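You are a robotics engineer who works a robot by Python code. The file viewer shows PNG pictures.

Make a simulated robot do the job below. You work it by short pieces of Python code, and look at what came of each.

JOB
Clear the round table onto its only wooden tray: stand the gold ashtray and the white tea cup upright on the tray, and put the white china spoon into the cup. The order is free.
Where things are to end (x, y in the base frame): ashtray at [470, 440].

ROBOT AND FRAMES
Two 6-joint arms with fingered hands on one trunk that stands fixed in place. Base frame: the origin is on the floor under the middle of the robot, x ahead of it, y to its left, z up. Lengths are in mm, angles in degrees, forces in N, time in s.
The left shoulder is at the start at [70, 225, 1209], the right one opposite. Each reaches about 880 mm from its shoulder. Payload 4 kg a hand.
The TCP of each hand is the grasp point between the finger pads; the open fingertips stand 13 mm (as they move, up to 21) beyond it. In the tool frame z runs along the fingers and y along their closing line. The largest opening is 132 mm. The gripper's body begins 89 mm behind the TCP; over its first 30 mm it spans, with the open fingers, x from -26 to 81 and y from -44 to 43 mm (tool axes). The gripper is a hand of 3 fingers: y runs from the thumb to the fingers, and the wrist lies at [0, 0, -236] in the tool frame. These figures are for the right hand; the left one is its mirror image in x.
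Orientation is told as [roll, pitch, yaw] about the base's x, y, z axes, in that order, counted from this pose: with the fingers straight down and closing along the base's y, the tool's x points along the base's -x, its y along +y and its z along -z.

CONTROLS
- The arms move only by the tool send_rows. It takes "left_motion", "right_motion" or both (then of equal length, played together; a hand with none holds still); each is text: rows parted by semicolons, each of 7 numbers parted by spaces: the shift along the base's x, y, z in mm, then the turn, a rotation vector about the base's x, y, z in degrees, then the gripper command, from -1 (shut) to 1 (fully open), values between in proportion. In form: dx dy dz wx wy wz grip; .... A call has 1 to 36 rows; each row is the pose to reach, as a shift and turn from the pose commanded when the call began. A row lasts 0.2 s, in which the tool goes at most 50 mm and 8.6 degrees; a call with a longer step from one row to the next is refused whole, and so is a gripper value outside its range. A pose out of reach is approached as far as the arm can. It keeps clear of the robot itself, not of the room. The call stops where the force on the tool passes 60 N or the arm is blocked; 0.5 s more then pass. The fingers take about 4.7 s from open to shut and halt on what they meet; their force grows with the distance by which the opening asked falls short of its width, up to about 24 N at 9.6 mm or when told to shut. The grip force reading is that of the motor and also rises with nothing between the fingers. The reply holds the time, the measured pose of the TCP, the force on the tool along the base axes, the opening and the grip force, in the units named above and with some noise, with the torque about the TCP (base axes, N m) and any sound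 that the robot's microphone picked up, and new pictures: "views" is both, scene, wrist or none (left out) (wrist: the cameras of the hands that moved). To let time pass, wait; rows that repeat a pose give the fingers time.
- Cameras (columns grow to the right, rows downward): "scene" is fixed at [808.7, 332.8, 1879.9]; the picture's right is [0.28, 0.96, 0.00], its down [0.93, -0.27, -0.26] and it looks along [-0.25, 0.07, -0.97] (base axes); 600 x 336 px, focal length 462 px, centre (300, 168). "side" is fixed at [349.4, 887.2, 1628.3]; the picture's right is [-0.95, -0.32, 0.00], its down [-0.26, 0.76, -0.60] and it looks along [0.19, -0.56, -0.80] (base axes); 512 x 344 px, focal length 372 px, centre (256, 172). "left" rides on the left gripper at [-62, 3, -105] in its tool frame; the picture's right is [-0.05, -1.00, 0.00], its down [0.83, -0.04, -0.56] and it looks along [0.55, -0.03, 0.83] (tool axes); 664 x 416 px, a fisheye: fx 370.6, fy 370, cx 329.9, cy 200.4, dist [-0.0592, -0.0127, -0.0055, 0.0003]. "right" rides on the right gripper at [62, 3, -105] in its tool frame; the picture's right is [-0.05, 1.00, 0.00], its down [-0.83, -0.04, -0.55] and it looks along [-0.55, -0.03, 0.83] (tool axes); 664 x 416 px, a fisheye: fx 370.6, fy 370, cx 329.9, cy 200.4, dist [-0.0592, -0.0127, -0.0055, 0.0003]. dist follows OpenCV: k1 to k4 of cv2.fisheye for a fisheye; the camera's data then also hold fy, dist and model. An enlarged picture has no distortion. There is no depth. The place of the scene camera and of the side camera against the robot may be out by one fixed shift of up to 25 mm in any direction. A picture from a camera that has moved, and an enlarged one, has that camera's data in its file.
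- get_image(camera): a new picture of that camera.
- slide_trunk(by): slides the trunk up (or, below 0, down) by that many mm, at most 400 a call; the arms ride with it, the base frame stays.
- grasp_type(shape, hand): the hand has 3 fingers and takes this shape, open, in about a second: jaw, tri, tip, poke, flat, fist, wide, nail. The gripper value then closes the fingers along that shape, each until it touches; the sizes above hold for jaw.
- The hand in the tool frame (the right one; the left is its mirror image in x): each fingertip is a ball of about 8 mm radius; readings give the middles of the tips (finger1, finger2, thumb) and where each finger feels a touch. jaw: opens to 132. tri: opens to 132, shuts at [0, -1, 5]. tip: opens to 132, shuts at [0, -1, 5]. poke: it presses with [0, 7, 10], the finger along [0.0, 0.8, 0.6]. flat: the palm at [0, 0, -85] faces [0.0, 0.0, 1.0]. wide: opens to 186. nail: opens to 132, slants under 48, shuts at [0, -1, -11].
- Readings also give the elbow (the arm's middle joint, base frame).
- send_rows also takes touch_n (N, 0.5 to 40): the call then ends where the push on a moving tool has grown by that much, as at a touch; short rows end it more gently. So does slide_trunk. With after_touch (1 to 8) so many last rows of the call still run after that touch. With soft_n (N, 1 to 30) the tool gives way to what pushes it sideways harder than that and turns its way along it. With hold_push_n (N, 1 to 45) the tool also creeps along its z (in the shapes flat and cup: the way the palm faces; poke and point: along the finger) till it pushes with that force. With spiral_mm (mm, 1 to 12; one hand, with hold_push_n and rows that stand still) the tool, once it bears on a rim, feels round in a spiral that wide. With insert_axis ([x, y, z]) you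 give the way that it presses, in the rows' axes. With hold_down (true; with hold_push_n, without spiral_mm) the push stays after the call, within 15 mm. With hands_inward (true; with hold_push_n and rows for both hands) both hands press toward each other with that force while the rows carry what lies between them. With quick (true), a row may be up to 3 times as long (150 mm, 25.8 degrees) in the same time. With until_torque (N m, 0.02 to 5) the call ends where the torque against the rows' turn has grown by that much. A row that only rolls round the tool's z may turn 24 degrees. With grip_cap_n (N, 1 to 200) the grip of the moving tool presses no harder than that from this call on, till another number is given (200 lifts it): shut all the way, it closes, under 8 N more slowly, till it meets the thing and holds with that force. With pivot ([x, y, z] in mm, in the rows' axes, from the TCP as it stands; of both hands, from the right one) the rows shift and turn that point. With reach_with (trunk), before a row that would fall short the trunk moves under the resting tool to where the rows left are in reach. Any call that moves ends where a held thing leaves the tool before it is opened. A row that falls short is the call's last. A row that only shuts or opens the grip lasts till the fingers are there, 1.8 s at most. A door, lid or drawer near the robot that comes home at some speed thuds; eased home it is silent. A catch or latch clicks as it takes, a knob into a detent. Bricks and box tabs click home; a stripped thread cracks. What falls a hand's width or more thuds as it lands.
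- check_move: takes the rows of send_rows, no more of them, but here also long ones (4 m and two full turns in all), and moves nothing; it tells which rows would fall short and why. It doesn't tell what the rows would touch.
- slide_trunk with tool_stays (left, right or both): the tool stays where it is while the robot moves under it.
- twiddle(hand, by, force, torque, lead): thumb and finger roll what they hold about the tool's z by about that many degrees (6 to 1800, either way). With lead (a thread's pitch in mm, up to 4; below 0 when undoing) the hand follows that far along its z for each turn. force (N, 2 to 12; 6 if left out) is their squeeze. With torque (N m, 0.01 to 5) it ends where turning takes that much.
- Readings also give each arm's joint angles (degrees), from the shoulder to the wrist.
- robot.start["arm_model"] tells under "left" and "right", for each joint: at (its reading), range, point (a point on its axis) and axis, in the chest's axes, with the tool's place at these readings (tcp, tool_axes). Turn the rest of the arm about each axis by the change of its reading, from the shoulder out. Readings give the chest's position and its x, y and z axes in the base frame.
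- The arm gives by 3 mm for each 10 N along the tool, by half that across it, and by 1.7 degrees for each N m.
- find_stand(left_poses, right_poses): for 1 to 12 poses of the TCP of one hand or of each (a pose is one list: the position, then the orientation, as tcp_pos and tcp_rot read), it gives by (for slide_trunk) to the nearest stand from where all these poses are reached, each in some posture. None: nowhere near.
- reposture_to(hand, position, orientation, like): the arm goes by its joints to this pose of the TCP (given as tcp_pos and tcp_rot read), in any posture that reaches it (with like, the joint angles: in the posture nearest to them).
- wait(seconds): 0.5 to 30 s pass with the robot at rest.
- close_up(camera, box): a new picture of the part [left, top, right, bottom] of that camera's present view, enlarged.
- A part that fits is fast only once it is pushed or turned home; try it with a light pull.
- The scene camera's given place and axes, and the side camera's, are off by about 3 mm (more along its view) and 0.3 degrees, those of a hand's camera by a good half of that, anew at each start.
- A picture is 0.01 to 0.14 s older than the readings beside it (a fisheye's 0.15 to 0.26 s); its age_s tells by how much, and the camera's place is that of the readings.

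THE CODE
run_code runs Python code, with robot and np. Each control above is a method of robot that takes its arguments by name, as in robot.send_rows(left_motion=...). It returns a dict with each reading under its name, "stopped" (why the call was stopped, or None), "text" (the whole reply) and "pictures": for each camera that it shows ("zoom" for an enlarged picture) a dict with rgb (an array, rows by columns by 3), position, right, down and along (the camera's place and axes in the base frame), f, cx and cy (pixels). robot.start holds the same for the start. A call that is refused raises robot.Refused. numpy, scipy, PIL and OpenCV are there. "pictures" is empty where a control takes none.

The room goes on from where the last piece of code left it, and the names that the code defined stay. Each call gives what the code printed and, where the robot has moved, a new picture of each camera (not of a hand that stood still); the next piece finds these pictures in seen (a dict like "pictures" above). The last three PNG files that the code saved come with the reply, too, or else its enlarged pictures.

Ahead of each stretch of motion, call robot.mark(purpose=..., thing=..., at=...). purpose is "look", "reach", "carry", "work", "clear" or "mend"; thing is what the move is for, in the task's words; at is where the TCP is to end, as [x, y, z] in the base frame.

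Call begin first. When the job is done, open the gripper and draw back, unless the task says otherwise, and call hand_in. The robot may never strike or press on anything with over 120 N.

Request:
begin()

```text
The code runs in /workdir/runs/start0.
time: 0.0
left_tcp_pos: [658.6, 225.9, 1025.8]
left_tcp_rot: [-0.2, 0.0, -0.1]
left_wrist_force: [-0.4, 0.8, -0.5]
left_torque: [-0.01, -0.02, 0.04]
left_opening: 132.1
left_grip_force: 0.0
left_shape: jaw
left_fingertips: [[-12.0, 74.3, 5.3], [12.2, 74.0, 5.0], [-0.1, -75.1, 3.9]]
left_joint angles: [129.6, 0.0, 0.0, 66.6, 0.1, -61.9, 89.9]
left_elbow: [338.7, 225.9, 1391.8]
right_tcp_pos: [659.0, -225.8, 939.1]
right_tcp_rot: [-0.1, 0.0, 0.0]
right_wrist_force: [0.2, -0.5, 0.0]
right_torque: [0.02, -0.01, 0.0]
right_opening: 131.9
right_grip_force: 0.1
right_shape: jaw
right_fingertips: [[12.5, 74.5, 5.8], [-11.2, 74.7, 4.8], [0.5, -74.6, 3.4]]
right_joint angles: [121.2, 0.0, 0.0, 67.1, 0.0, -53.0, -90.0]
right_elbow: [363.9, -226.4, 1351.1]
trunk travel left (down, up): [-742.0, 98.0]
chest position: [23.8, -1.1, 1207.5]
chest axes: [[0.9998, 0.0, -0.0193], [0.0, 1.0, 0.0], [0.0193, 0.0, 0.9998]]
at 0 s; pictures: scene, right, left, side
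```

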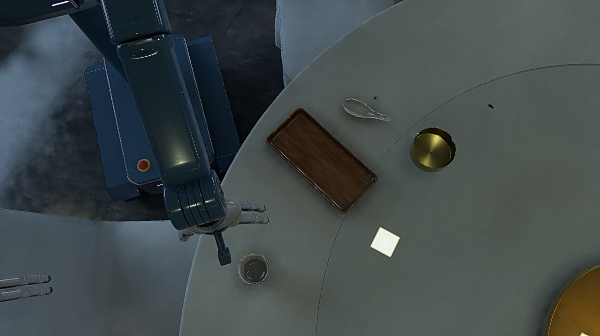

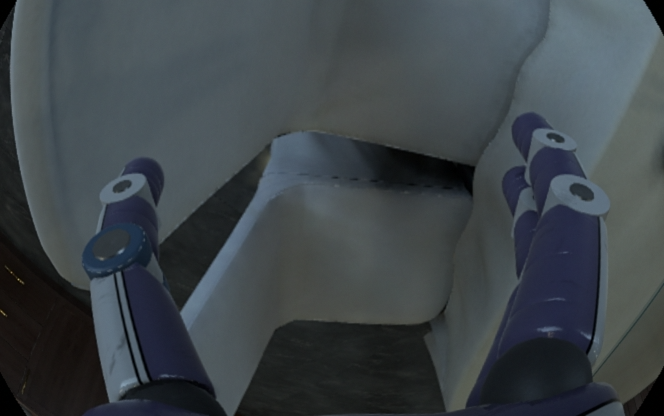

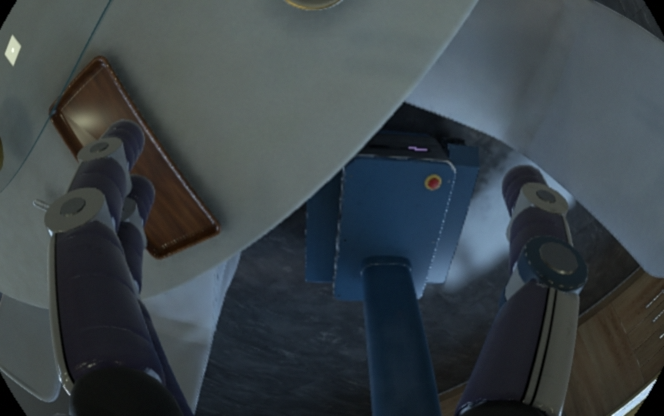

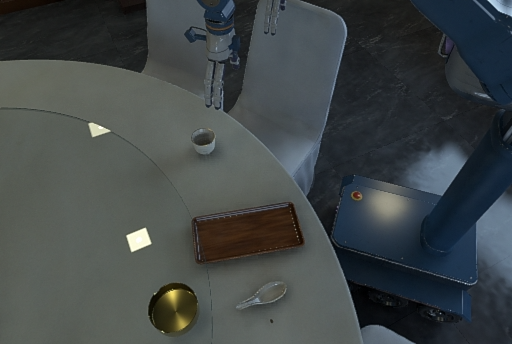

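```python
from PIL import Image
import cv2
S=robot.start
print(S.keys())
for k,v in S['pictures'].items():
    print(k,{a:b for a,b in v.items() if a!='rgb'})
print(S['arm_model'])
Z={}
def zoom(cam,box,name):
    r=robot.close_up(camera=cam,box=box)
    p=r['pictures']['zoom']; Z[name]=p
    Image.fromarray(p['rgb']).save(name+'.png')
    print(name,p['rgb'].shape,{a:b for a,b in p.items() if a!='rgb'})
    return p
zoom('scene',[250,80,470,230],'sc_all')
zoom('side',[135,190,320,344],'sd_all')
zoom('scene',[225,240,285,300],'sc_cup')
```

```text
dict_keys(['stopped', 'text', 'time', 'left_tcp_pos', 'left_tcp_rot', 'left_wrist_force', 'left_torque', 'left_opening', 'left_grip_force', 'left_shape', 'left_fingertips', 'left_joint angles', 'left_elbow', 'right_tcp_pos', 'right_tcp_rot', 'right_wrist_force', 'right_torque', 'right_opening', 'right_grip_force', 'right_shape', 'right_fingertips', 'right_joint angles', 'right_elbow', 'trunk travel left (down, up)', 'chest position', 'chest axes', 'pictures', 'arm_model'])
scene {'position': array([ 808.7,  332.8, 1879.9]), 'right': array([0.2837, 0.9589, 0.    ]), 'down': array([ 0.9254, -0.2738, -0.262 ]), 'along': array([-0.2512,  0.0743, -0.9651]), 'f': 461.6, 'cx': 300.0, 'cy': 168.0, 'age_s': 0.097}
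right {'position': array([ 597.1, -222.1, 1045.4]), 'right': array([ 5.090e-02,  9.987e-01, -1.000e-04]), 'down': array([ 0.832 , -0.0423,  0.5531]), 'along': array([ 0.5524, -0.0283, -0.8331]), 'f': 370.6, 'cx': 329.9, 'cy': 200.4, 'fy': 370.0, 'dist': array([-0.0592, -0.0127, -0.0055,  0.0003]), 'model': 'fisheye', 'age_s': 0.186}
left {'position': array([ 720.5,  229.2, 1130.1]), 'right': array([ 0.0503, -0.9987,  0.0014]), 'down': array([-0.8308, -0.041 ,  0.555 ]), 'along': array([-0.5543, -0.0291, -0.8319]), 'f': 370.6, 'cx': 329.9, 'cy': 200.4, 'fy': 370.0, 'dist': array([-0.0592, -0.0127, -0.0055,  0.0003]), 'model': 'fisheye', 'age_s': 0.207}
side {'position': array([ 349.4,  887.2, 1628.3]), 'right': array([-0.9469, -0.3216,  0.    ]), 'down': array([-0.2584,  0.7608, -0.5953]), 'along': array([ 0.1915, -0.5637, -0.8035]), 'f': 372.3, 'cx': 256.0, 'cy': 172.0, 'age_s': 0.086}
{'left': {'at': [129.6, 0.04, 0.0, 66.57, 0.06, -61.92, 89.86], 'range': [[-66.0, 170.0], [-23.0, 147.0], [0.0, 0.0], [2.0, 144.0], [-164.0, 164.0], [-115.0, 115.0], [-172.0, 172.0]], 'point': [[46.6, 155.0, 1.3], [46.6, 225.0, 1.3], [120.0, 225.1, 64.5], [310.7, 225.2, 189.0], [415.2, 225.3, 171.7], [609.4, 225.4, 77.5], [611.5, 225.3, 22.6]], 'axis': [[0.0, -1.0, 0.0], [-0.6522, 0.0, 0.758], [0.0, 0.0, 0.0], [-0.0006, 1.0, -0.0005], [-0.8999, -0.0003, 0.4362], [0.001, -1.0, 0.0014], [-0.0388, 0.0014, 0.9992]], 'slides': [False, False, False, False, False, False, False], 'tcp': [618.6, 225.0, -158.6], 'tool_axes': [[-0.9992, 0.0013, -0.0388], [0.0014, 1.0, -0.0013], [0.0388, -0.0014, -0.9992]]}, 'right': {'at': [121.16, 0.0, 0.0, 67.14, 0.01, -53.03, -90.0], 'range': [[-66.0, 170.0], [-23.0, 147.0], [0.0, 0.0], [2.0, 144.0], [-164.0, 164.0], [-115.0, 115.0], [-172.0, 172.0]], 'point': [[46.6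, -155.0, 1.3], [46.6, -225.0, 1.3], [128.4, -225.0, 53.0], [335.4, -225.0, 148.2], [435.9, -225.0, 114.7], [613.0, -225.0, -8.7], [615.0, -225.0, -63.7]], 'axis': [[0.0, -1.0, 0.0], [0.5339, 0.0, -0.8456], [0.0, 0.0, 0.0], [0.0, 1.0, 0.0], [0.8204, 0.0, -0.5717], [0.0, -1.0, -0.0001], [0.0367, 0.0001, -0.9993]], 'slides': [False, False, False, False, False, False, False], 'tcp': [621.6, -225.0, -244.9], 'tool_axes': [[-0.9993, 0.0, -0.0367], [0.0, 1.0, 0.0001], [0.0367, 0.0001, -0.9993]]}}
sc_all (336, 600, 3) {'position': array([ 808.7,  332.8, 1879.9]), 'right': array([0.2837, 0.9589, 0.    ]), 'down': array([ 0.9254, -0.2738, -0.262 ]), 'along': array([-0.2512,  0.0743, -0.9651]), 'f': 1033.9, 'cx': 165.6, 'cy': 197.1, 'age_s': 0.097}
sd_all (344, 512, 3) {'position': array([ 349.4,  887.2, 1628.3]), 'right': array([-0.9469, -0.3216,  0.    ]), 'down': array([-0.2584,  0.7608, -0.5953]), 'along': array([ 0.1915, -0.5637, -0.8035]), 'f': 831.6, 'cx': 319.7, 'cy': -40.2, 'age_s': 0.086}
sc_cup (336, 600, 3) {'position': array([ 808.7,  332.8, 1879.9]), 'right': array([0.2837, 0.9589, 0.    ]), 'down': array([ 0.9254, -0.2738, -0.262 ]), 'along': array([-0.2512,  0.0743, -0.9651]), 'f': 2584.8, 'cx': 552.0, 'cy': -403.2, 'age_s': 0.097}
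at 0 s; pictures: sc_all.png, sd_all.png, sc_cup.png
```

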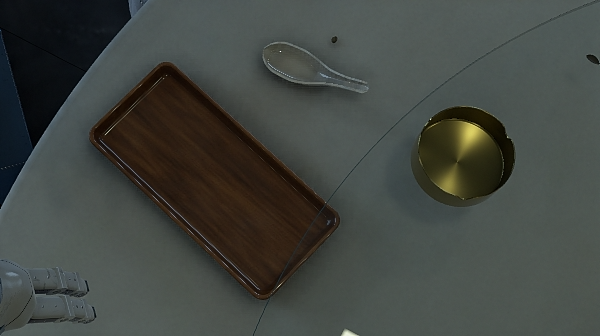

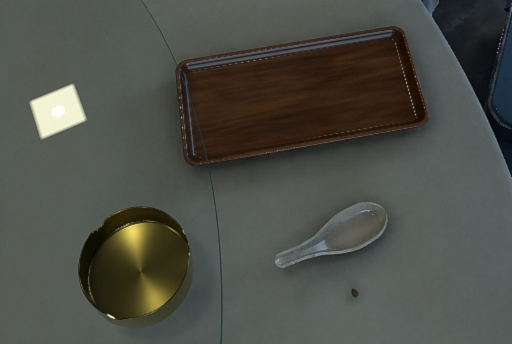

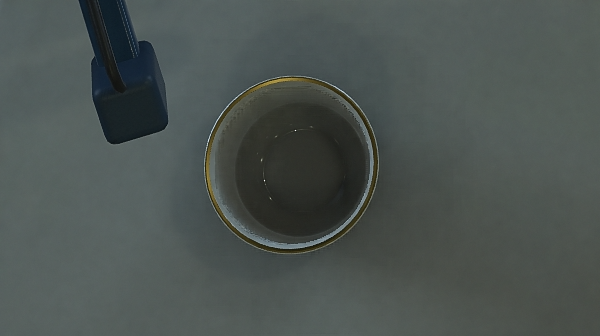

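```python
zoom('side',[175,205,255,275],'sd_trayend')
zoom('scene',[315,160,395,220],'sc_trayend')
zoom('side',[175,118,235,162],'sd_cup')
```

```text
sd_trayend (344, 512, 3) {'position': array([ 349.4,  887.2, 1628.3]), 'right': array([-0.9469, -0.3216,  0.    ]), 'down': array([-0.2584,  0.7608, -0.5953]), 'along': array([ 0.1915, -0.5637, -0.8035]), 'f': 1829.6, 'cx': 457.5, 'cy': -162.2, 'age_s': 0.086}
sc_trayend (336, 600, 3) {'position': array([ 808.7,  332.8, 1879.9]), 'right': array([0.2837, 0.9589, 0.    ]), 'down': array([ 0.9254, -0.2738, -0.262 ]), 'along': array([-0.2512,  0.0743, -0.9651]), 'f': 2584.8, 'cx': -8.0, 'cy': 44.8, 'age_s': 0.097}
sd_cup (344, 512, 3) {'position': array([ 349.4,  887.2, 1628.3]), 'right': array([-0.9469, -0.3216,  0.    ]), 'down': array([-0.2584,  0.7608, -0.5953]), 'along': array([ 0.1915, -0.5637, -0.8035]), 'f': 2910.7, 'cx': 654.7, 'cy': 422.2, 'age_s': 0.086}
at 0 s; pictures: sd_trayend.png, sc_trayend.png, sd_cup.png
```

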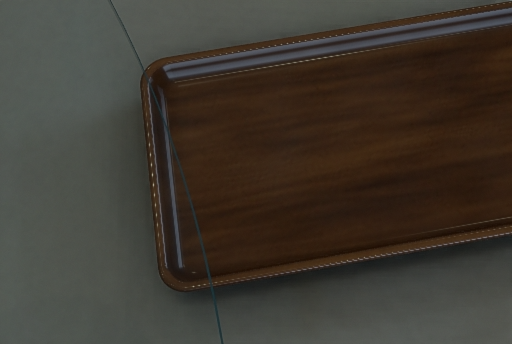

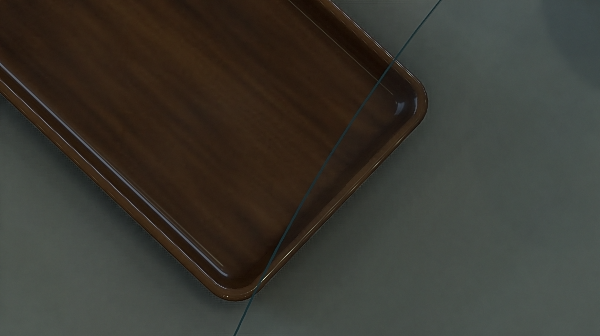

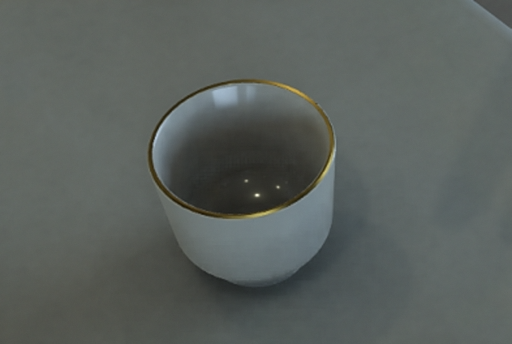

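```python
zoom('side',[225,270,300,320],'sd_spoon')
zoom('scene',[335,88,400,130],'sc_spoon')
zoom('side',[135,275,215,340],'sd_ash')
```

```text
sd_spoon (344, 512, 3) {'position': array([ 349.4,  887.2, 1628.3]), 'right': array([-0.9469, -0.3216,  0.    ]), 'down': array([-0.2584,  0.7608, -0.5953]), 'along': array([ 0.1915, -0.5637, -0.8035]), 'f': 2541.5, 'cx': 211.6, 'cy': -667.7, 'age_s': 0.086}
sc_spoon (336, 600, 3) {'position': array([ 808.7,  332.8, 1879.9]), 'right': array([0.2837, 0.9589, 0.    ]), 'down': array([ 0.9254, -0.2738, -0.262 ]), 'along': array([-0.2512,  0.0743, -0.9651]), 'f': 3692.6, 'cx': -240.0, 'cy': 640.0, 'age_s': 0.097}
sd_ash (344, 512, 3) {'position': array([ 349.4,  887.2, 1628.3]), 'right': array([-0.9469, -0.3216,  0.    ]), 'down': array([-0.2584,  0.7608, -0.5953]), 'along': array([ 0.1915, -0.5637, -0.8035]), 'f': 1970.3, 'cx': 684.7, 'cy': -545.1, 'age_s': 0.086}
at 0 s; pictures: sd_spoon.png, sc_spoon.png, sd_ash.png
```

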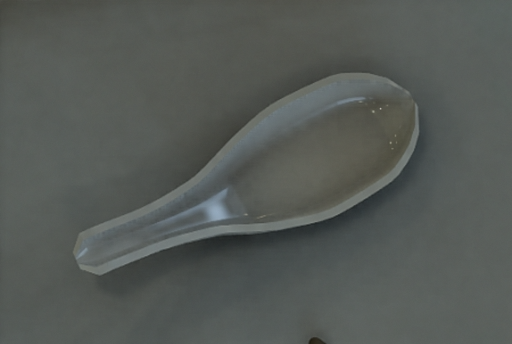

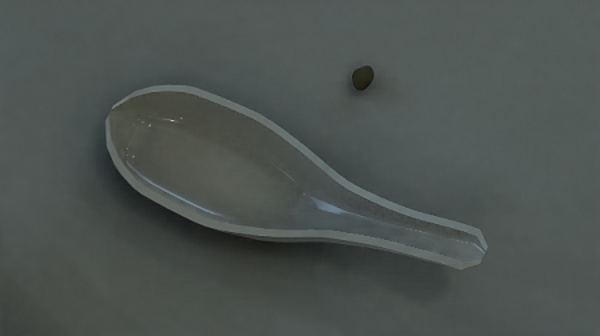

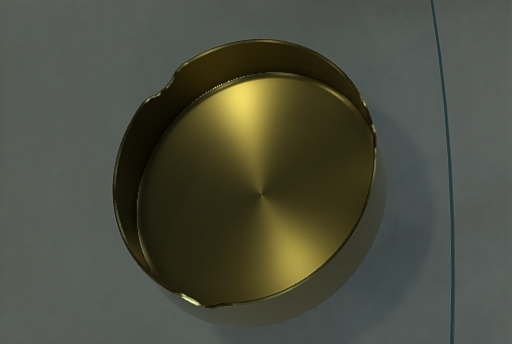

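```python
zoom('scene',[400,118,466,180],'sc_ash')
zoom('scene',[205,190,285,240],'sc_lf')
zoom('side',[185,60,245,120],'sd_lf')
def ray(p,u,v):
    if p.get('model')=='fisheye':
        K=np.array([[p['f'],0,p['cx']],[0,p['fy'],p['cy']],[0,0,1]])
        xy=cv2.fisheye.undistortPoints(np.array([[[u,v]]],float),K,np.array(p['dist']))[0,0]
        x,y=xy
    else:
        x=(u-p['cx'])/p['f']; y=(v-p['cy'])/p['f']
    d=np.array(p['right'])*x+np.array(p['down'])*y+np.array(p['along'])
    return np.array(p['position'],float),d/np.linalg.norm(d)
def proj(p,X):
    d=np.array(X,float)-np.array(p['position'])
    c=np.stack([d@np.array(p['right']),d@np.array(p['down']),d@np.array(p['along'])],-1)
    if p.get('model')=='fisheye':
        r=np.hypot(c[...,0],c[...,1]); th=np.arctan2(r,c[...,2]); k=p['dist']
        td=th*(1+k[0]*th**2+k[1]*th**4+k[2]*th**6+k[3]*th**8)
        return np.stack([p['cx']+p['f']*td*c[...,0]/r,p['cy']+p['fy']*td*c[...,1]/r],-1)
    return np.stack([p['cx']+p['f']*c[...,0]/c[...,2],p['cy']+p['f']*c[...,1]/c[...,2]],-1)
def tri(*obs):
    A=np.zeros((3,3));b=np.zeros(3);rs=[]
    for p,u,v in obs:
        o,d=ray(p,u,v);M=np.eye(3)-np.outer(d,d);A+=M;b+=M@o;rs.append((o,M))
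    X=np.linalg.solve(A,b)
    return X.round(1),[round(float(np.linalg.norm(M@(X-o))),1) for o,M in rs]
def onz(p,u,v,z):
    o,d=ray(p,u,v);return o+d*(z-o[2])/d[2]
print('spoon tip',tri((Z['sd_spoon'],416,102),(Z['sc_spoon'],108,112)))
print('spoon end',tri((Z['sd_spoon'],76,261),(Z['sc_spoon'],487,251)))
print('crumb',tri((Z['sd_all'],354,293),(Z['sc_spoon'],363,77)))
print('cup rim ctr',tri((Z['sd_cup'],242,148),(Z['sc_cup'],292,164)))
```

```text
sc_ash (336, 600, 3) {'position': array([ 808.7,  332.8, 1879.9]), 'right': array([0.2837, 0.9589, 0.    ]), 'down': array([ 0.9254, -0.2738, -0.262 ]), 'along': array([-0.2512,  0.0743, -0.9651]), 'f': 2501.4, 'cx': -420.8, 'cy': 271.0, 'age_s': 0.097}
sc_lf (336, 600, 3) {'position': array([ 808.7,  332.8, 1879.9]), 'right': array([0.2837, 0.9589, 0.    ]), 'down': array([ 0.9254, -0.2738, -0.262 ]), 'along': array([-0.2512,  0.0743, -0.9651]), 'f': 3101.8, 'cx': 669.6, 'cy': -147.8, 'age_s': 0.097}
sd_lf (344, 512, 3) {'position': array([ 349.4,  887.2, 1628.3]), 'right': array([-0.9469, -0.3216,  0.    ]), 'down': array([-0.2584,  0.7608, -0.5953]), 'along': array([ 0.1915, -0.5637, -0.8035]), 'f': 2134.5, 'cx': 491.1, 'cy': 642.1, 'age_s': 0.086}
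spoon tip (array([382.3, 575.5, 773.1]), [0.8, 0.8])
spoon end (array([470.1, 669.3, 797.8]), [0.8, 0.8])
crumb (array([390.5, 661.6, 763. ]), [0.6, 0.6])
cup rim ctr (array([729.1, 247.4, 817.6]), [0.1, 0.1])
at 0 s; pictures: sc_ash.png, sc_lf.png, sd_lf.png
```

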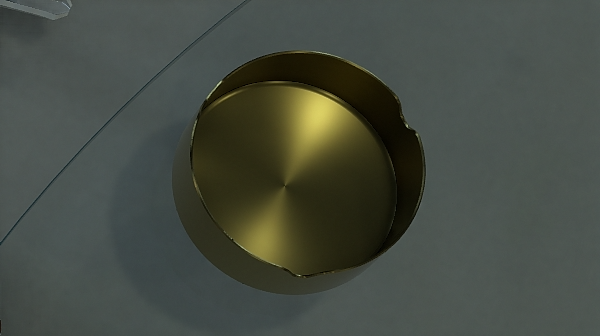

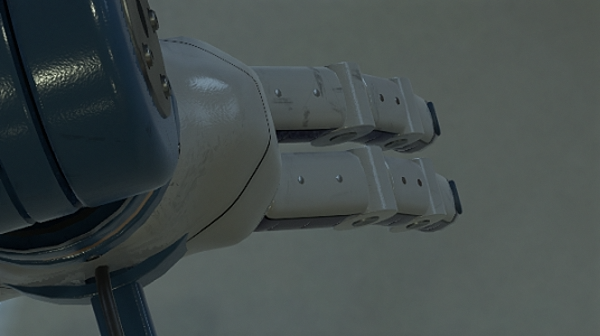

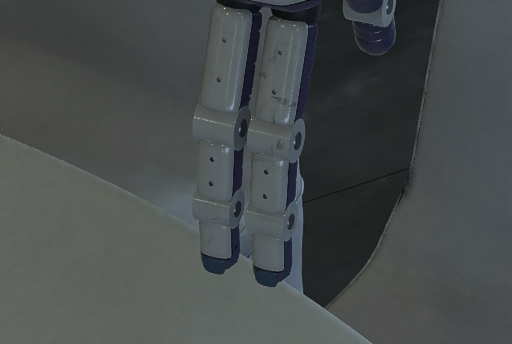

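```python
from scipy.spatial.transform import Rotation as Rot
R0=np.diag([-1.,1,-1])
def Rof(rpy): return Rot.from_euler('xyz',rpy,degrees=True).as_matrix()@R0
def rpyof(R): return Rot.from_matrix(R@R0.T).as_euler('xyz',degrees=True)
for h in ['left','right']:
    tips=np.array(S[h+'_tcp_pos'])+np.array(S[h+'_fingertips'])@Rof(S[h+'_tcp_rot']).T
    print(tips)
    if h=='left':
        print(proj(Z['sc_lf'],tips),proj(Z['sd_lf'],tips)); ltips=tips
    else:
        print(proj(S['pictures']['scene'],tips),proj(S['pictures']['side'],tips)); rtips=tips
print('screws')
for a,b in [((279,93),(279,52)),((317,92),(274,92)),((383,98),(267,172)),((398,100),(265,196)),((302,179),(224,40)),((339,178),(219,79)),((404,181),(212,159)),((419,183),(211,183))]:
    print(tri((Z['sc_lf'],*a),(Z['sd_lf'],*b)))
print('nail',tri((Z['sc_lf'],436,119),(Z['sd_lf'],266,280)),tri((Z['sc_lf'],458,197),(Z['sd_lf'],214,267)))
print('ash bottom ctr',tri((Z['sc_ash'],285,186),(Z['sd_ash'],261,195)))
print('notches',tri((Z['sc_ash'],299,275),(Z['sd_ash'],163,92)),tri((Z['sc_ash'],405,120),(Z['sd_ash'],201,305)),tri((Z['sc_ash'],204,104),(Z['sd_ash'],372,126)))
zoom('scene',[0,265,70,310],'sc_rf')
zoom('side',[245,0,305,45],'sd_rf')
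zoom('left',[0,20,260,280],'l_tray')
```

```text
[[ 670.72962654  300.15998981 1020.24067689]
 [ 646.52914163  299.90327623 1020.54172226]
 [ 658.56890273  150.78678387 1022.16217168]]
[[ 416.09559655  235.43911298]
 [ 392.35714438  152.79962561]
 [-120.87360263  345.98495437]] [[211.33340361 235.86857156]
 [265.84197758 247.99506899]
 [366.93702801  21.92713796]]
[[ 646.5        -151.31023637  933.16998187]
 [ 670.2        -151.10849135  934.16963128]
 [ 658.5        -300.40582049  935.83020667]]
[[ 43.56990353 283.84059505]
 [ 45.13070062 295.66325693]
 [-32.60452304 312.20339898]] [[272.3266184   31.5369591 ]
 [265.32077731  29.92984917]
 [281.85647541   6.52077883]]
screws
(array([ 640.6,  280.1, 1106.2]), [0.9, 0.9])
(array([ 640.3,  288.7, 1093.7]), [0.8, 0.8])
(array([ 640.3,  303.2, 1065.5]), [0.3, 0.3])
(array([ 640.3,  306.8, 1056.3]), [0.5, 0.5])
(array([ 663.4,  280.1, 1106.1]), [0.8, 0.8])
(array([ 663.4,  288.4, 1093.7]), [0.8, 0.8])
(array([ 663.6,  302.9, 1065.5]), [0.5, 0.5])
(array([ 663.6,  306.3, 1056. ]), [0.6, 0.6])
nail (array([ 640.5,  314.3, 1017.7]), [0.3, 0.3]) (array([ 663.5,  314.3, 1017.8]), [0.3, 0.3])
ash bottom ctr (array([584. , 723.9, 822.3]), [0.9, 0.9])
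notches (array([629.5, 705.7, 850.6]), [0.0, 0.0]) (array([577.8, 773. , 853.7]), [0.2, 0.2]) (array([545.6, 692.3, 852.6]), [0.8, 0.8])
sc_rf (336, 600, 3) {'position': array([ 808.7,  332.8, 1879.9]), 'right': array([0.2837, 0.9589, 0.    ]), 'down': array([ 0.9254, -0.2738, -0.262 ]), 'along': array([-0.2512,  0.0743, -0.9651]), 'f': 3446.4, 'cx': 2240.0, 'cy': -724.3, 'age_s': 0.097}
sd_rf (344, 512, 3) {'position': array([ 349.4,  887.2, 1628.3]), 'right': array([-0.9469, -0.3216,  0.    ]), 'down': array([-0.2584,  0.7608, -0.5953]), 'along': array([ 0.1915, -0.5637, -0.8035]), 'f': 2846.0, 'cx': 110.8, 'cy': 1314.8, 'age_s': 0.086}
l_tray (664, 664, 3) {'position': array([ 720.5,  229.2, 1130.1]), 'right': array([ 0.0503, -0.9987,  0.0014]), 'down': array([-0.8308, -0.041 ,  0.555 ]), 'along': array([-0.5543, -0.0291, -0.8319]), 'f': 265.3, 'cx': 568.9, 'cy': 568.9, 'age_s': 0.207}
at 0 s; pictures: sc_rf.png, sd_rf.png, l_tray.png
```

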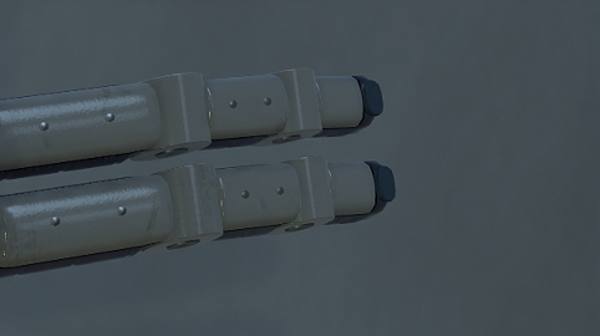

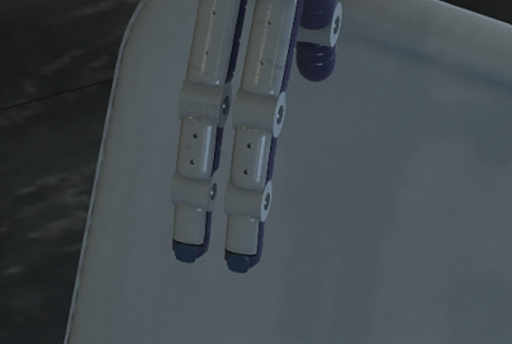

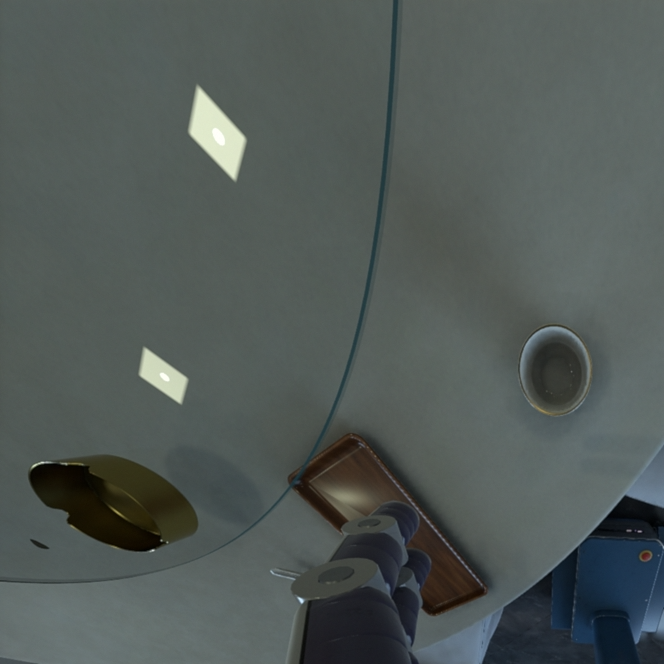

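```python
print('nail r',tri((Z['sc_rf'],372,97),(Z['sd_rf'],238,264)),tri((Z['sc_rf'],385,183),(Z['sd_rf'],185,254)))
print(proj(Z['sc_rf'],rtips),proj(Z['sd_rf'],rtips))
zoom('left',[40,40,140,140],'l_tray1')
zoom('left',[130,190,240,280],'l_tray2')
zoom('left',[20,180,70,230],'l_spoon')
```

```text
nail r (array([ 639.8, -136.8,  933.3]), [1.2, 1.2]) (array([ 663.1, -136.8,  933.2]), [1.3, 1.3])
[[ 325.44045823  140.58957276]
 [ 337.09368848  228.85998417]
 [-243.29338866  352.35206724]] [[235.60675788 241.04814829]
 [182.05149669 228.7628008 ]
 [308.4565378   49.81513981]]
l_tray1 (664, 664, 3) {'position': array([ 720.5,  229.2, 1130.1]), 'right': array([ 0.0503, -0.9987,  0.0014]), 'down': array([-0.8308, -0.041 ,  0.555 ]), 'along': array([-0.5543, -0.0291, -0.8319]), 'f': 989.5, 'cx': 1239.5, 'cy': 767.0, 'age_s': 0.207}
l_tray2 (664, 664, 3) {'position': array([ 720.5,  229.2, 1130.1]), 'right': array([ 0.0503, -0.9987,  0.0014]), 'down': array([-0.8308, -0.041 ,  0.555 ]), 'along': array([-0.5543, -0.0291, -0.8319]), 'f': 1750.5, 'cx': 1098.7, 'cy': 141.0, 'age_s': 0.207}
l_spoon (664, 664, 3) {'position': array([ 720.5,  229.2, 1130.1]), 'right': array([ 0.0503, -0.9987,  0.0014]), 'down': array([-0.8308, -0.041 ,  0.555 ]), 'along': array([-0.5543, -0.0291, -0.8319]), 'f': 1937.7, 'cx': 2388.3, 'cy': 295.9, 'age_s': 0.207}
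at 0 s; pictures: l_tray1.png, l_tray2.png, l_spoon.png
```

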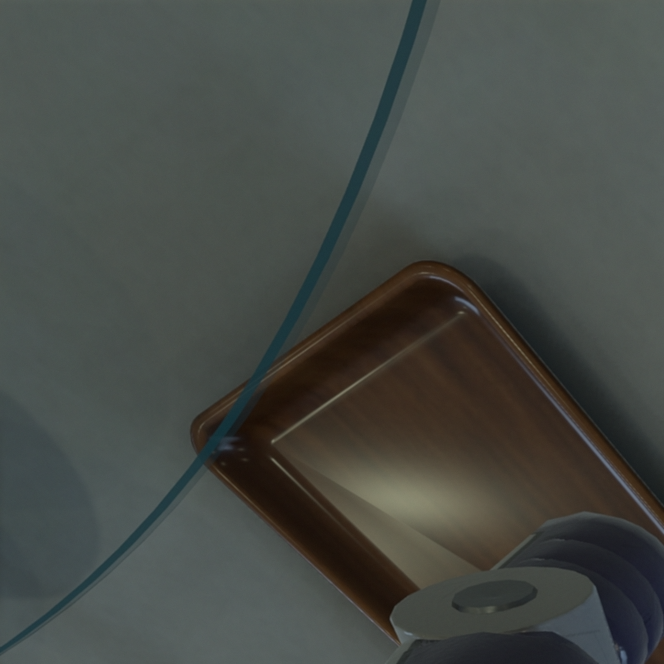

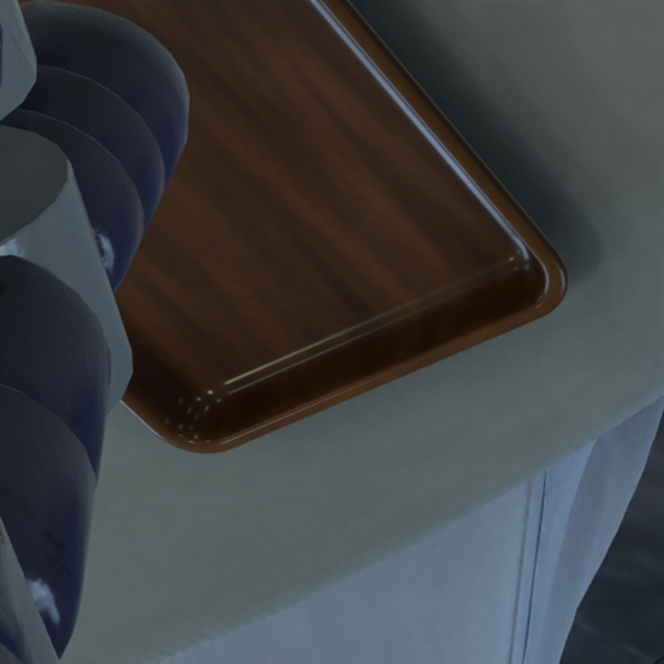

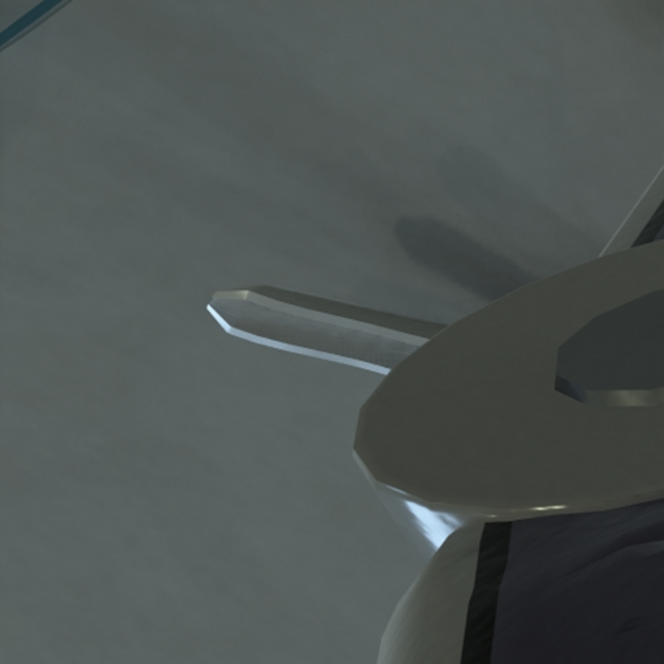

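```python
zoom('left',[230,0,390,12],'l_cup')
zoom('left',[0,90,12,220],'l_ash')
zoom('scene',[258,100,385,220],'sc_tray')
```

```text
l_cup (664, 664, 3) {'position': array([ 720.5,  229.2, 1130.1]), 'right': array([ 0.0503, -0.9987,  0.0014]), 'down': array([-0.8308, -0.041 ,  0.555 ]), 'along': array([-0.5543, -0.0291, -0.8319]), 'f': 1314.1, 'cx': 418.4, 'cy': 1127.1, 'age_s': 0.207}
l_ash (664, 664, 3) {'position': array([ 720.5,  229.2, 1130.1]), 'right': array([ 0.0503, -0.9987,  0.0014]), 'down': array([-0.8308, -0.041 ,  0.555 ]), 'along': array([-0.5543, -0.0291, -0.8319]), 'f': 1098.4, 'cx': 1897.8, 'cy': 571.1, 'age_s': 0.207}
sc_tray (336, 600, 3) {'position': array([ 808.7,  332.8, 1879.9]), 'right': array([0.2837, 0.9589, 0.    ]), 'down': array([ 0.9254, -0.2738, -0.262 ]), 'along': array([-0.2512,  0.0743, -0.9651]), 'f': 1292.4, 'cx': 239.8, 'cy': 190.4, 'age_s': 0.097}
at 0 s; pictures: l_cup.png, l_ash.png, sc_tray.png
```

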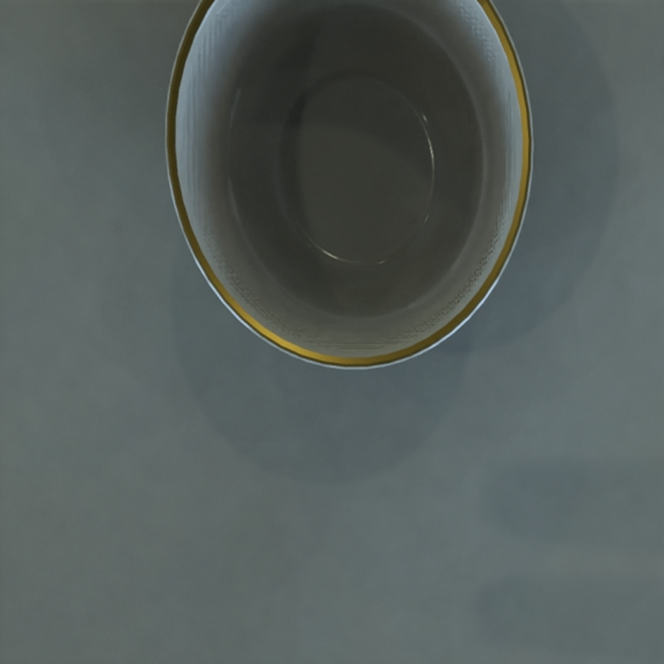

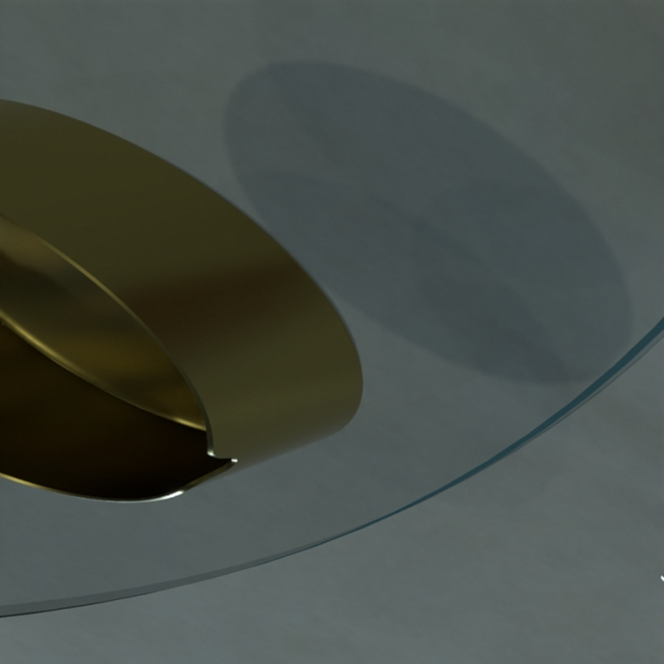

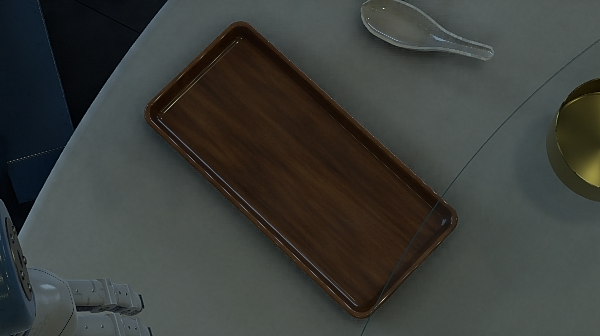

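```python
from scipy.optimize import least_squares
for k in ['scene','side','left']: Z[k+'0']=S['pictures'][k]
def camof(n): return 0 if n.startswith('sc') else (1 if n.startswith('sd') or n.startswith('side') else 2)
def corr(p,ci,c):
    q=dict(p); dp=c[3+6*ci:6+6*ci]+(c[:3] if ci<2 else 0); Rr=Rot.from_rotvec(np.radians(c[6+6*ci:9+6*ci])).as_matrix()
    q['position']=np.array(p['position'])+dp
    for a in ['right','down','along']: q[a]=Rr@np.array(p[a])
    return q
circ={
'cup':([735,241,818,36],{'sc_cup':[(205,165),(379,163),(292,75),(292,254)],'sd_cup':[(148,155),(336,138),(245,79),(237,219)],'l_cup':[(166,140),(534,145),(355,369),(200,0),(493,0),(230,311),(480,303)],'l_tray':[(553,324),(555,416)]}),
'ashtop':([590,718,857,50],{'sc_ash':[(300,51),(426,170),(190,155),(335,271)],'sd_ash':[(112,195),(258,39),(377,160),(245,302)],'l_ash':[(140,502),(100,281),(180,368),(0,215)],'l_tray':[(28,475)]}),
'ashbot':([590,718,820,50],{'sc_ash':[(172,185),(290,295)],'sd_ash':[(386,190),(235,327)],'l_ash':[(0,100),(150,155),(300,262),(363,380)]}),
'glass':([1150,900,820,700],{'sc_trayend':[(440,0),(392,62),(235,335),(310,188)],'sd_trayend':[(110,0),(143,70),(212,290),(222,343)],'sd_ash':[(432,0),(452,343),(451,200)],'sc_ash':[(248,0),(0,244)],'scene0':[(598,65),(317,334)],'side0':[(2,108)],'l_tray1':[(418,0),(255,380),(0,650),(343,210)],'l_tray':[(0,581),(395,0)]}),
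'table':([1150,900,760,950],{'scene0':[(180,334),(403,1)],'sc_tray':[(167,0),(30,210),(76,128)],'side0':[(60,60),(362,343),(230,114),(308,201)],'left0':[(477,0),(405,100),(305,202),(241,251)]}),
}
traypts={'sc_tray':[(190,60),(300,71),(400,160),(420,268),(300,265),(200,174),(144,116),(240,21),(458,219),(360,318)],
'sd_all':[(290,41),(416,75),(300,147),(179,115)],'sd_trayend':[(200,51),(480,5),(145,140),(155,240),(260,281),(480,243)],
'l_tray1':[(330,317),(550,377),(640,482),(300,547),(191,432),(430,261)],'l_tray2':[(450,123),(400,377),(567,283),(205,453)]}
pts={'spend':([476,663,798],{'sd_spoon':(76,261),'sc_spoon':(487,251),'l_spoon':(207,306)}),
'notch':([551,686,852],{'sc_ash':(204,104),'sd_ash':(372,126),'l_ash':(236,461)})}
def sdf_rr(P,t):
    a=np.radians(t[3]); d=P[:2]-t[:2]; q=np.abs([d[0]*np.cos(a)+d[1]*np.sin(a),-d[0]*np.sin(a)+d[1]*np.cos(a)])-(np.array(t[4:6])-t[6])
    return np.linalg.norm(np.maximum(q,0))+min(q.max(),0)-t[6]
names=list(circ)
nails=[('left',1,{'sc_lf':(436,119),'sd_lf':(266,280)}),('left',0,{'sc_lf':(458,197),'sd_lf':(214,267)}),('right',0,{'sc_rf':(372,97),'sd_rf':(238,264)}),('right',1,{'sc_rf':(385,183),'sd_rf':(185,254)})]
def res(x):
    c=x[:21]; r=list(c[:3]/15)
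    for i in range(3):
        s=1 if i<2 else .6
        r+=list(c[3+6*i:6+6*i]/(2.5*s))+list(c[6+6*i:9+6*i]/(.25*s))
    C={n:corr(p,camof(n),c) for n,p in Z.items()}
    k=21
    for n in names:
        q=x[k:k+4];k+=4
        for im,L in circ[n][1].items():
            for u,v in L:
                P=onz(C[im],u,v,q[2]); s=max(.4,1.2*np.linalg.norm(P-C[im]['position'])/C[im]['f'])
                r.append((np.hypot(*(P[:2]-q[:2]))-q[3])/s)
    r+=list((x[25:27]-x[29:31])/.3)+[(x[28]-x[32])/1]
    r+=list((x[33:35]-x[37:39])/3)
    t=x[k:k+7];k+=7
    for im,L in traypts.items():
        for u,v in L: r.append(sdf_rr(onz(C[im],u,v,t[2]),t)/1.2)
    for n in pts:
        X=x[k:k+3];k+=3
        for im,uv in pts[n][1].items(): r+=list((proj(C[im],X)-uv)/3)
    off=x[k:k+2]; r+=[(off[0]-8)/1.5,(off[1]+2)/2.5]
    for h,i,o in nails:
        X=(ltips if h=='left' else rtips)[i]+[0,off[0],off[1]]
        for im,uv in o.items(): r+=list((proj(C[im],X)-uv)/4)
    return np.array(r)
x0=np.concatenate([np.zeros(21)]+[circ[n][0] for n in names]+[[500,470,780,27,135,62,12]]+[pts[n][0] for n in pts]+[[8,-2]]).astype(float)
sol=least_squares(res,x0,loss='soft_l1');x=sol.x
np.set_printoptions(suppress=True,precision=2,linewidth=150)
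print(x[:3],x[3:21].reshape(3,6));k=21
F={}
for n in names: F[n]=x[k:k+4];print(n,x[k:k+4]);k+=4
F['tray']=x[k:k+7];print('tray',x[k:k+7]);k+=7;print(x[k:]);print(np.abs(sol.fun).max(),np.sqrt(np.mean(sol.fun**2)))
cal=x[:21].copy()
C={n:corr(p,camof(n),cal) for n,p in Z.items()}
print('spoon tip',tri((C['sd_spoon'],416,102),(C['sc_spoon'],108,112)))
print('crumb',tri((C['sd_all'],354,293),(C['sc_spoon'],363,77)))
print('ash bottom ctr',tri((C['sc_ash'],285,186),(C['sd_ash'],261,195)))
```

```text
[ 7.49 -7.01 -0.23] [[-0.62 -0.35 -1.05  0.12  0.03  0.14]
 [ 0.83  0.17  1.05  0.09  0.02 -0.11]
 [ 0.53 -0.09  0.03 -0.14 -0.06  0.09]]
cup [735.5  241.85 818.21  35.02]
ashtop [590.5  717.44 861.28  49.85]
ashbot [590.54 717.46 825.8   49.78]
glass [1146.39  987.23  820.61  692.47]
table [1144.72  998.66  764.02 1010.64]
tray [520.31 468.69 777.18  29.61 138.22  66.41  15.66]
[476.44 663.11 798.79 552.1  686.16 854.67   8.16  -2.07]
3.810543563086412 0.6865829300390648
spoon tip (array([389.1, 569.6, 773.6]), [0.1, 0.1])
crumb (array([397.3, 655.6, 763.9]), [0.3, 0.3])
ash bottom ctr (array([590.5, 717.8, 824.5]), [0.1, 0.1])
at 0 s; pictures: none, as the robot has not moved
```

```python
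t=F['tray'];a=np.radians(t[3]);TA=np.array([np.cos(a),np.sin(a)]);TB=np.array([-np.sin(a),np.cos(a)])
def intray(P): d=np.array(P[:2])-t[:2]; return np.array([d@TA,d@TB]).round(1)
for z in [764,766,768]:
    print(z,[intray(onz(C[n],u,v,z)) for n,u,v in [('l_tray1',272,442),('l_tray1',465,312),('l_tray1',272,459),('l_tray2',225,388),('l_tray2',515,262),('sc_tray',164,117),('sc_tray',238,42),('sd_all',395,42),('sd_all',415,115),('sd_trayend',175,84)]])
print('target',intray([470,440]))
# spoon rim points by epipolar matching
scA=[(108,112),(132,92),(160,85),(190,86),(225,98),(262,114),(292,135),(322,161),(352,184),(385,200),(420,212),(455,221),(479,229),(487,251)]
sdA=[(416,102),(419,130),(412,155),(397,177),(365,199),(333,217),(300,226),(260,231),(220,234),(190,241),(160,251),(130,263),(100,275),(80,268)]
scB=[(106,120),(106,143),(115,167),(136,190),(170,210),(205,226),(240,235),(280,238),(325,238),(360,243),(400,252),(435,262),(461,269),(480,264)]
sdB=[(409,92),(388,78),(362,72),(336,74),(305,87),(272,104),(248,124),(222,149),(197,175),(170,193),(140,208),(110,220),(80,233),(74,252)]
def dens(L,n=30):
    L=np.array(L,float);return np.concatenate([np.linspace(L[i],L[i+1],n) for i in range(len(L)-1)])
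tip=np.array([389.1,569.6,773.6]);end=np.array([476.4,663.1,798.8]);sa=(end-tip)[:2];sa/=np.linalg.norm(sa);sb=np.array([-sa[1],sa[0]]);print(np.degrees(np.arctan2(sa[1],sa[0])))
for A,B in [(scA,sdA),(scB,sdB)]:
    for uv in A:
        o1,d1=ray(C['sc_spoon'],*uv);best=None
        for w in dens(B):
            o2,d2=ray(C['sd_spoon'],*w);n=np.cross(d1,d2);e=abs((o2-o1)@n)/np.linalg.norm(n)
            X=tri((C['sc_spoon'],*uv),(C['sd_spoon'],*w))[0]
            if 765<X[2]<805 and (best is None or e<best[0]):best=(e,X)
        X=best[1];print(uv,round(best[0],2),np.array([(X-tip)[:2]@sa,(X-tip)[:2]@sb,X[2]]))
# cup profile overlay
im=C['sd_cup']['rgb'].copy();im=cv2.resize(im,None,fx=2,fy=2)
th=np.linspace(0,2*np.pi,120)
for r,z in [(35,818),(33.5,800),(32,783),(29,773),(20,762)]:
    P=np.stack([735.5+r*np.cos(th),241.85+r*np.sin(th),z+0*th],1)
    for u,v in proj(C['sd_cup'],P)*2: cv2.circle(im,(int(u),int(v)),1,(255,0,0),-1)
Image.fromarray(im).save('ov.png')
```

```text
764 [array([122.8,  50.8]), array([121.8, -48. ]), array([118.8,  56.6]), array([-126.9,   53.1]), array([-127.5,  -45.3]), array([-121.3,  -48.9]), array([-123.7,   50.2]), array([-124.9,  -50.8]), array([-123.9,   46.9]), array([120.2, -57. ])]
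766 [array([122.4,  48.9]), array([121.4, -49.4]), array([118.4,  54.6]), array([-125.9,   51.2]), array([-126.5,  -46.7]), array([-120.7,  -49.3]), array([-123.1,   49.6]), array([-124.5,  -49.6]), array([-123.5,   47.8]), array([120. , -55.9])]
768 [array([122.1,  46.9]), array([121.1, -50.8]), array([118.1,  52.6]), array([-124.9,   49.2]), array([-125.5,  -48.1]), array([-120.2,  -49.7]), array([-122.6,   49. ]), array([-124.1,  -48.5]), array([-123. ,   48.7]), array([119.9, -54.7])]
target [-57.9  -0.1]
46.96401928180438
(108, 112) 0.01 [ -0.06   0.36 772.7 ]
(132, 92) 0.0 [  4.26   8.77 775.8 ]
(160, 85) 0.12 [ 11.14  15.47 775.  ]
(190, 86) 0.03 [ 20.05  19.41 775.1 ]
(225, 98) 0.06 [ 31.84  20.56 775.4 ]
(262, 114) 0.19 [ 45.    20.67 775.7 ]
(292, 135) 0.21 [ 56.73  18.08 776.5 ]
(322, 161) 0.04 [ 68.96  13.63 777.8 ]
(352, 184) 0.18 [ 80.84   9.4  780.9 ]
(385, 200) 0.15 [ 92.52   7.44 784.8 ]
(420, 212) 0.03 [104.24   6.76 789.1 ]
(455, 221) 0.04 [115.28   6.8  793.9 ]
(479, 229) 0.13 [123.12   6.6  796.5 ]
(487, 251) 0.42 [128.18   1.34 795.7 ]
(106, 120) 0.03 [  0.93  -3.78 775.7 ]
(106, 143) 0.08 [  4.16 -10.76 775.2 ]
(115, 167) 0.1 [ 10.39 -16.84 774.8 ]
(136, 190) 0.07 [ 19.8  -21.06 775.1 ]
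(170, 210) 0.05 [ 32.35 -22.19 774.8 ]
(205, 226) 0.11 [ 44.66 -22.19 774.9 ]
(240, 235) 0.01 [ 55.99 -19.82 774.6 ]
(280, 238) 0.15 [ 67.8  -15.91 776.8 ]
(325, 238) 0.07 [ 80.84 -11.26 780.8 ]
(360, 243) 0.11 [ 91.44  -9.43 784.6 ]
(400, 252) 0.11 [104.    -8.52 789.5 ]
(435, 262) 0.07 [115.32  -8.48 793.7 ]
(461, 269) 0.02 [123.47  -7.98 796.  ]
(480, 264) 0.69 [127.78  -3.96 796.4 ]
at 0 s; pictures: ov.png
```

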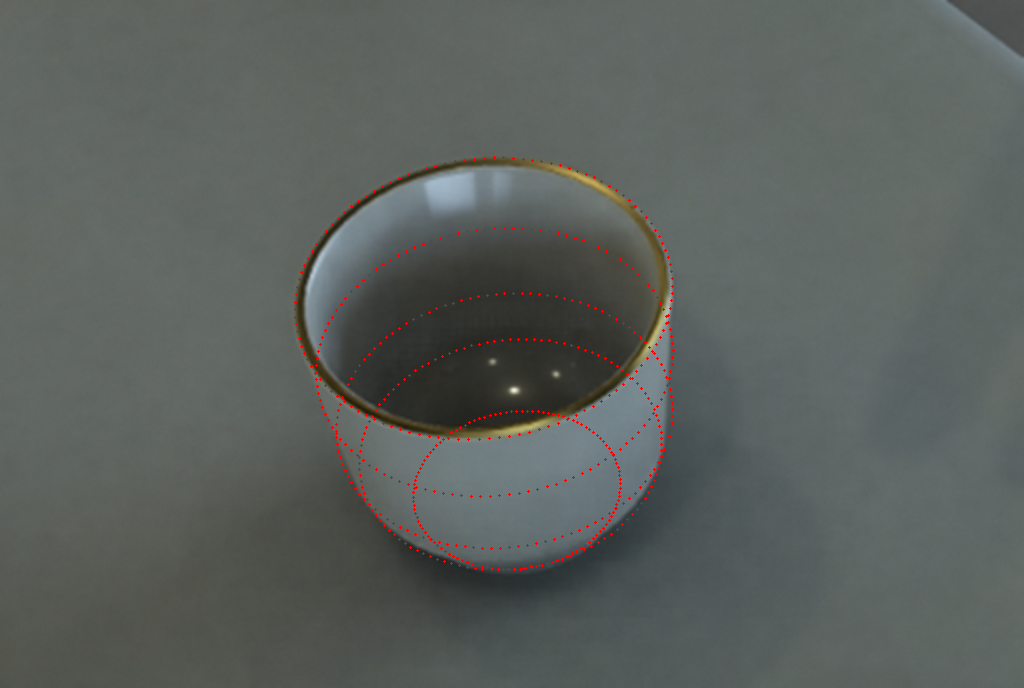

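```python
AM=S['arm_model']['left'];CH=np.array(S['chest position']);CA=np.array(S['chest axes']).T
def fk(q):
    Rm=np.eye(3);p=np.zeros(3);P=[]
    for i in range(7):
        ax=np.array(AM['axis'][i]);pt=np.array(AM['point'][i])
        P.append(CH+CA@(Rm@pt+p))
        if np.linalg.norm(ax)<.5: continue
        Ri=Rot.from_rotvec(ax/np.linalg.norm(ax)*np.radians(q[i]-AM['at'][i])).as_matrix()
        p=p+Rm@(pt-Ri@pt);Rm=Rm@Ri
    return CH+CA@(Rm@np.array(AM['tcp'])+p),CA@Rm@np.array(AM['tool_axes']).T,np.array(P)
def ik(pos,Rm,q0):
    idx=[0,1,3,4,5,6];rg=np.array(AM['range'])[idx]
    def f(z):
        q=np.zeros(7);q[idx]=z;p,Rr,_=fk(q);return np.r_[p-pos,200*Rot.from_matrix(Rr@Rm.T).as_rotvec()]
    s=least_squares(f,np.array(q0)[idx],bounds=(rg[:,0],rg[:,1]));q=np.zeros(7);q[idx]=s.x;return q,np.linalg.norm(s.fun)
def RT(psi,tau): return Rof([0,-tau,psi])
q0=np.array(S['left_joint angles']);print(fk(q0)[0])
for n,p,psi,tau in [('cup',[735,242,803],5,15),('cup',[735,242,803],5,18),('cup',[735,242,803],5,20),('cupP',[565,494,808],30,18),
  ('ash',[588,715,847],45,25),('ash',[588,715,847],45,28),('ash',[588,715,847],50,30),('ashP',[470,438,790],75,28),('ashP',[470,438,790],-15,28),('ashP',[470,438,790],30,28),
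  ('sp',[458,643,783],47,0),('sp',[458,643,783],47,10),('spP',[590,520,850],47,50),('spP',[590,520,850],30,55)]:
    q,e=ik(np.array(p,float),RT(psi,tau),q0);print(n,psi,tau,q,round(e,1),fk(q)[2][3])
```

```text
[ 639.11  223.52 1036.84]
cup 5 15 [ 90.77   1.22   0.    34.44  -1.5  -41.38  94.77] 0.0 [ 393.33  230.72 1182.26]
cup 5 18 [ 93.98   1.16   0.    42.16  -2.26 -33.88  95.5 ] 0.0 [ 394.26  230.42 1200.38]
cup 5 20 [ 95.56   1.12   0.    46.27  -2.91 -29.37  96.15] 0.0 [ 394.35  230.2  1209.33]
cupP 30 18 [114.93  36.36   0.    82.47 -53.18 -15.83 134.04] 0.0 [ 318.66  415.12 1290.28]
ash 45 25 [ 93.86  43.96   0.    32.76  -5.04 -35.1   93.99] 0.0 [ 304.16  447.81 1193.64]
ash 45 28 [ 98.06  44.94   0.    40.28 -11.16 -27.77  97.53] 0.0 [ 300.73  451.78 1210.24]
ash 50 30 [ 99.57  44.37   0.    43.69 -21.63 -24.52 111.7 ] 0.0 [ 302.83  449.47 1216.71]
ashP 75 28 [112.6   29.29   0.    85.15 -45.31 -30.92 172.  ] 78.9 [ 341.7   381.72 1288.37]
ashP -15 28 [ 127.23   66.37    0.    105.81 -130.06   -8.26  141.86] 0.0 [ 191.51  519.47 1262.28]
ashP 30 28 [ 125.6    51.08    0.    104.53 -105.67  -18.56  172.  ] 49.3 [ 252.66  474.89 1301.55]
sp 47 0 [101.54  50.78   0.    52.18 -12.47 -45.86  95.55] 0.0 [ 276.28  473.83 1219.35]
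sp 47 10 [112.14  56.18   0.    68.21 -36.28 -29.13 112.42] 0.0 [ 248.04  491.92 1247.84]
spP 47 50 [115.42  32.09   0.    77.3  -78.41 -21.29 172.  ] 77.9 [ 330.16  395.25 1298.2 ]
spP 30 55 [114.47  41.14   0.    98.91   3.29  44.22  69.88] 0.0 [ 303.99  436.12 1281.27]
at 0 s; pictures: none, as the robot has not moved
```

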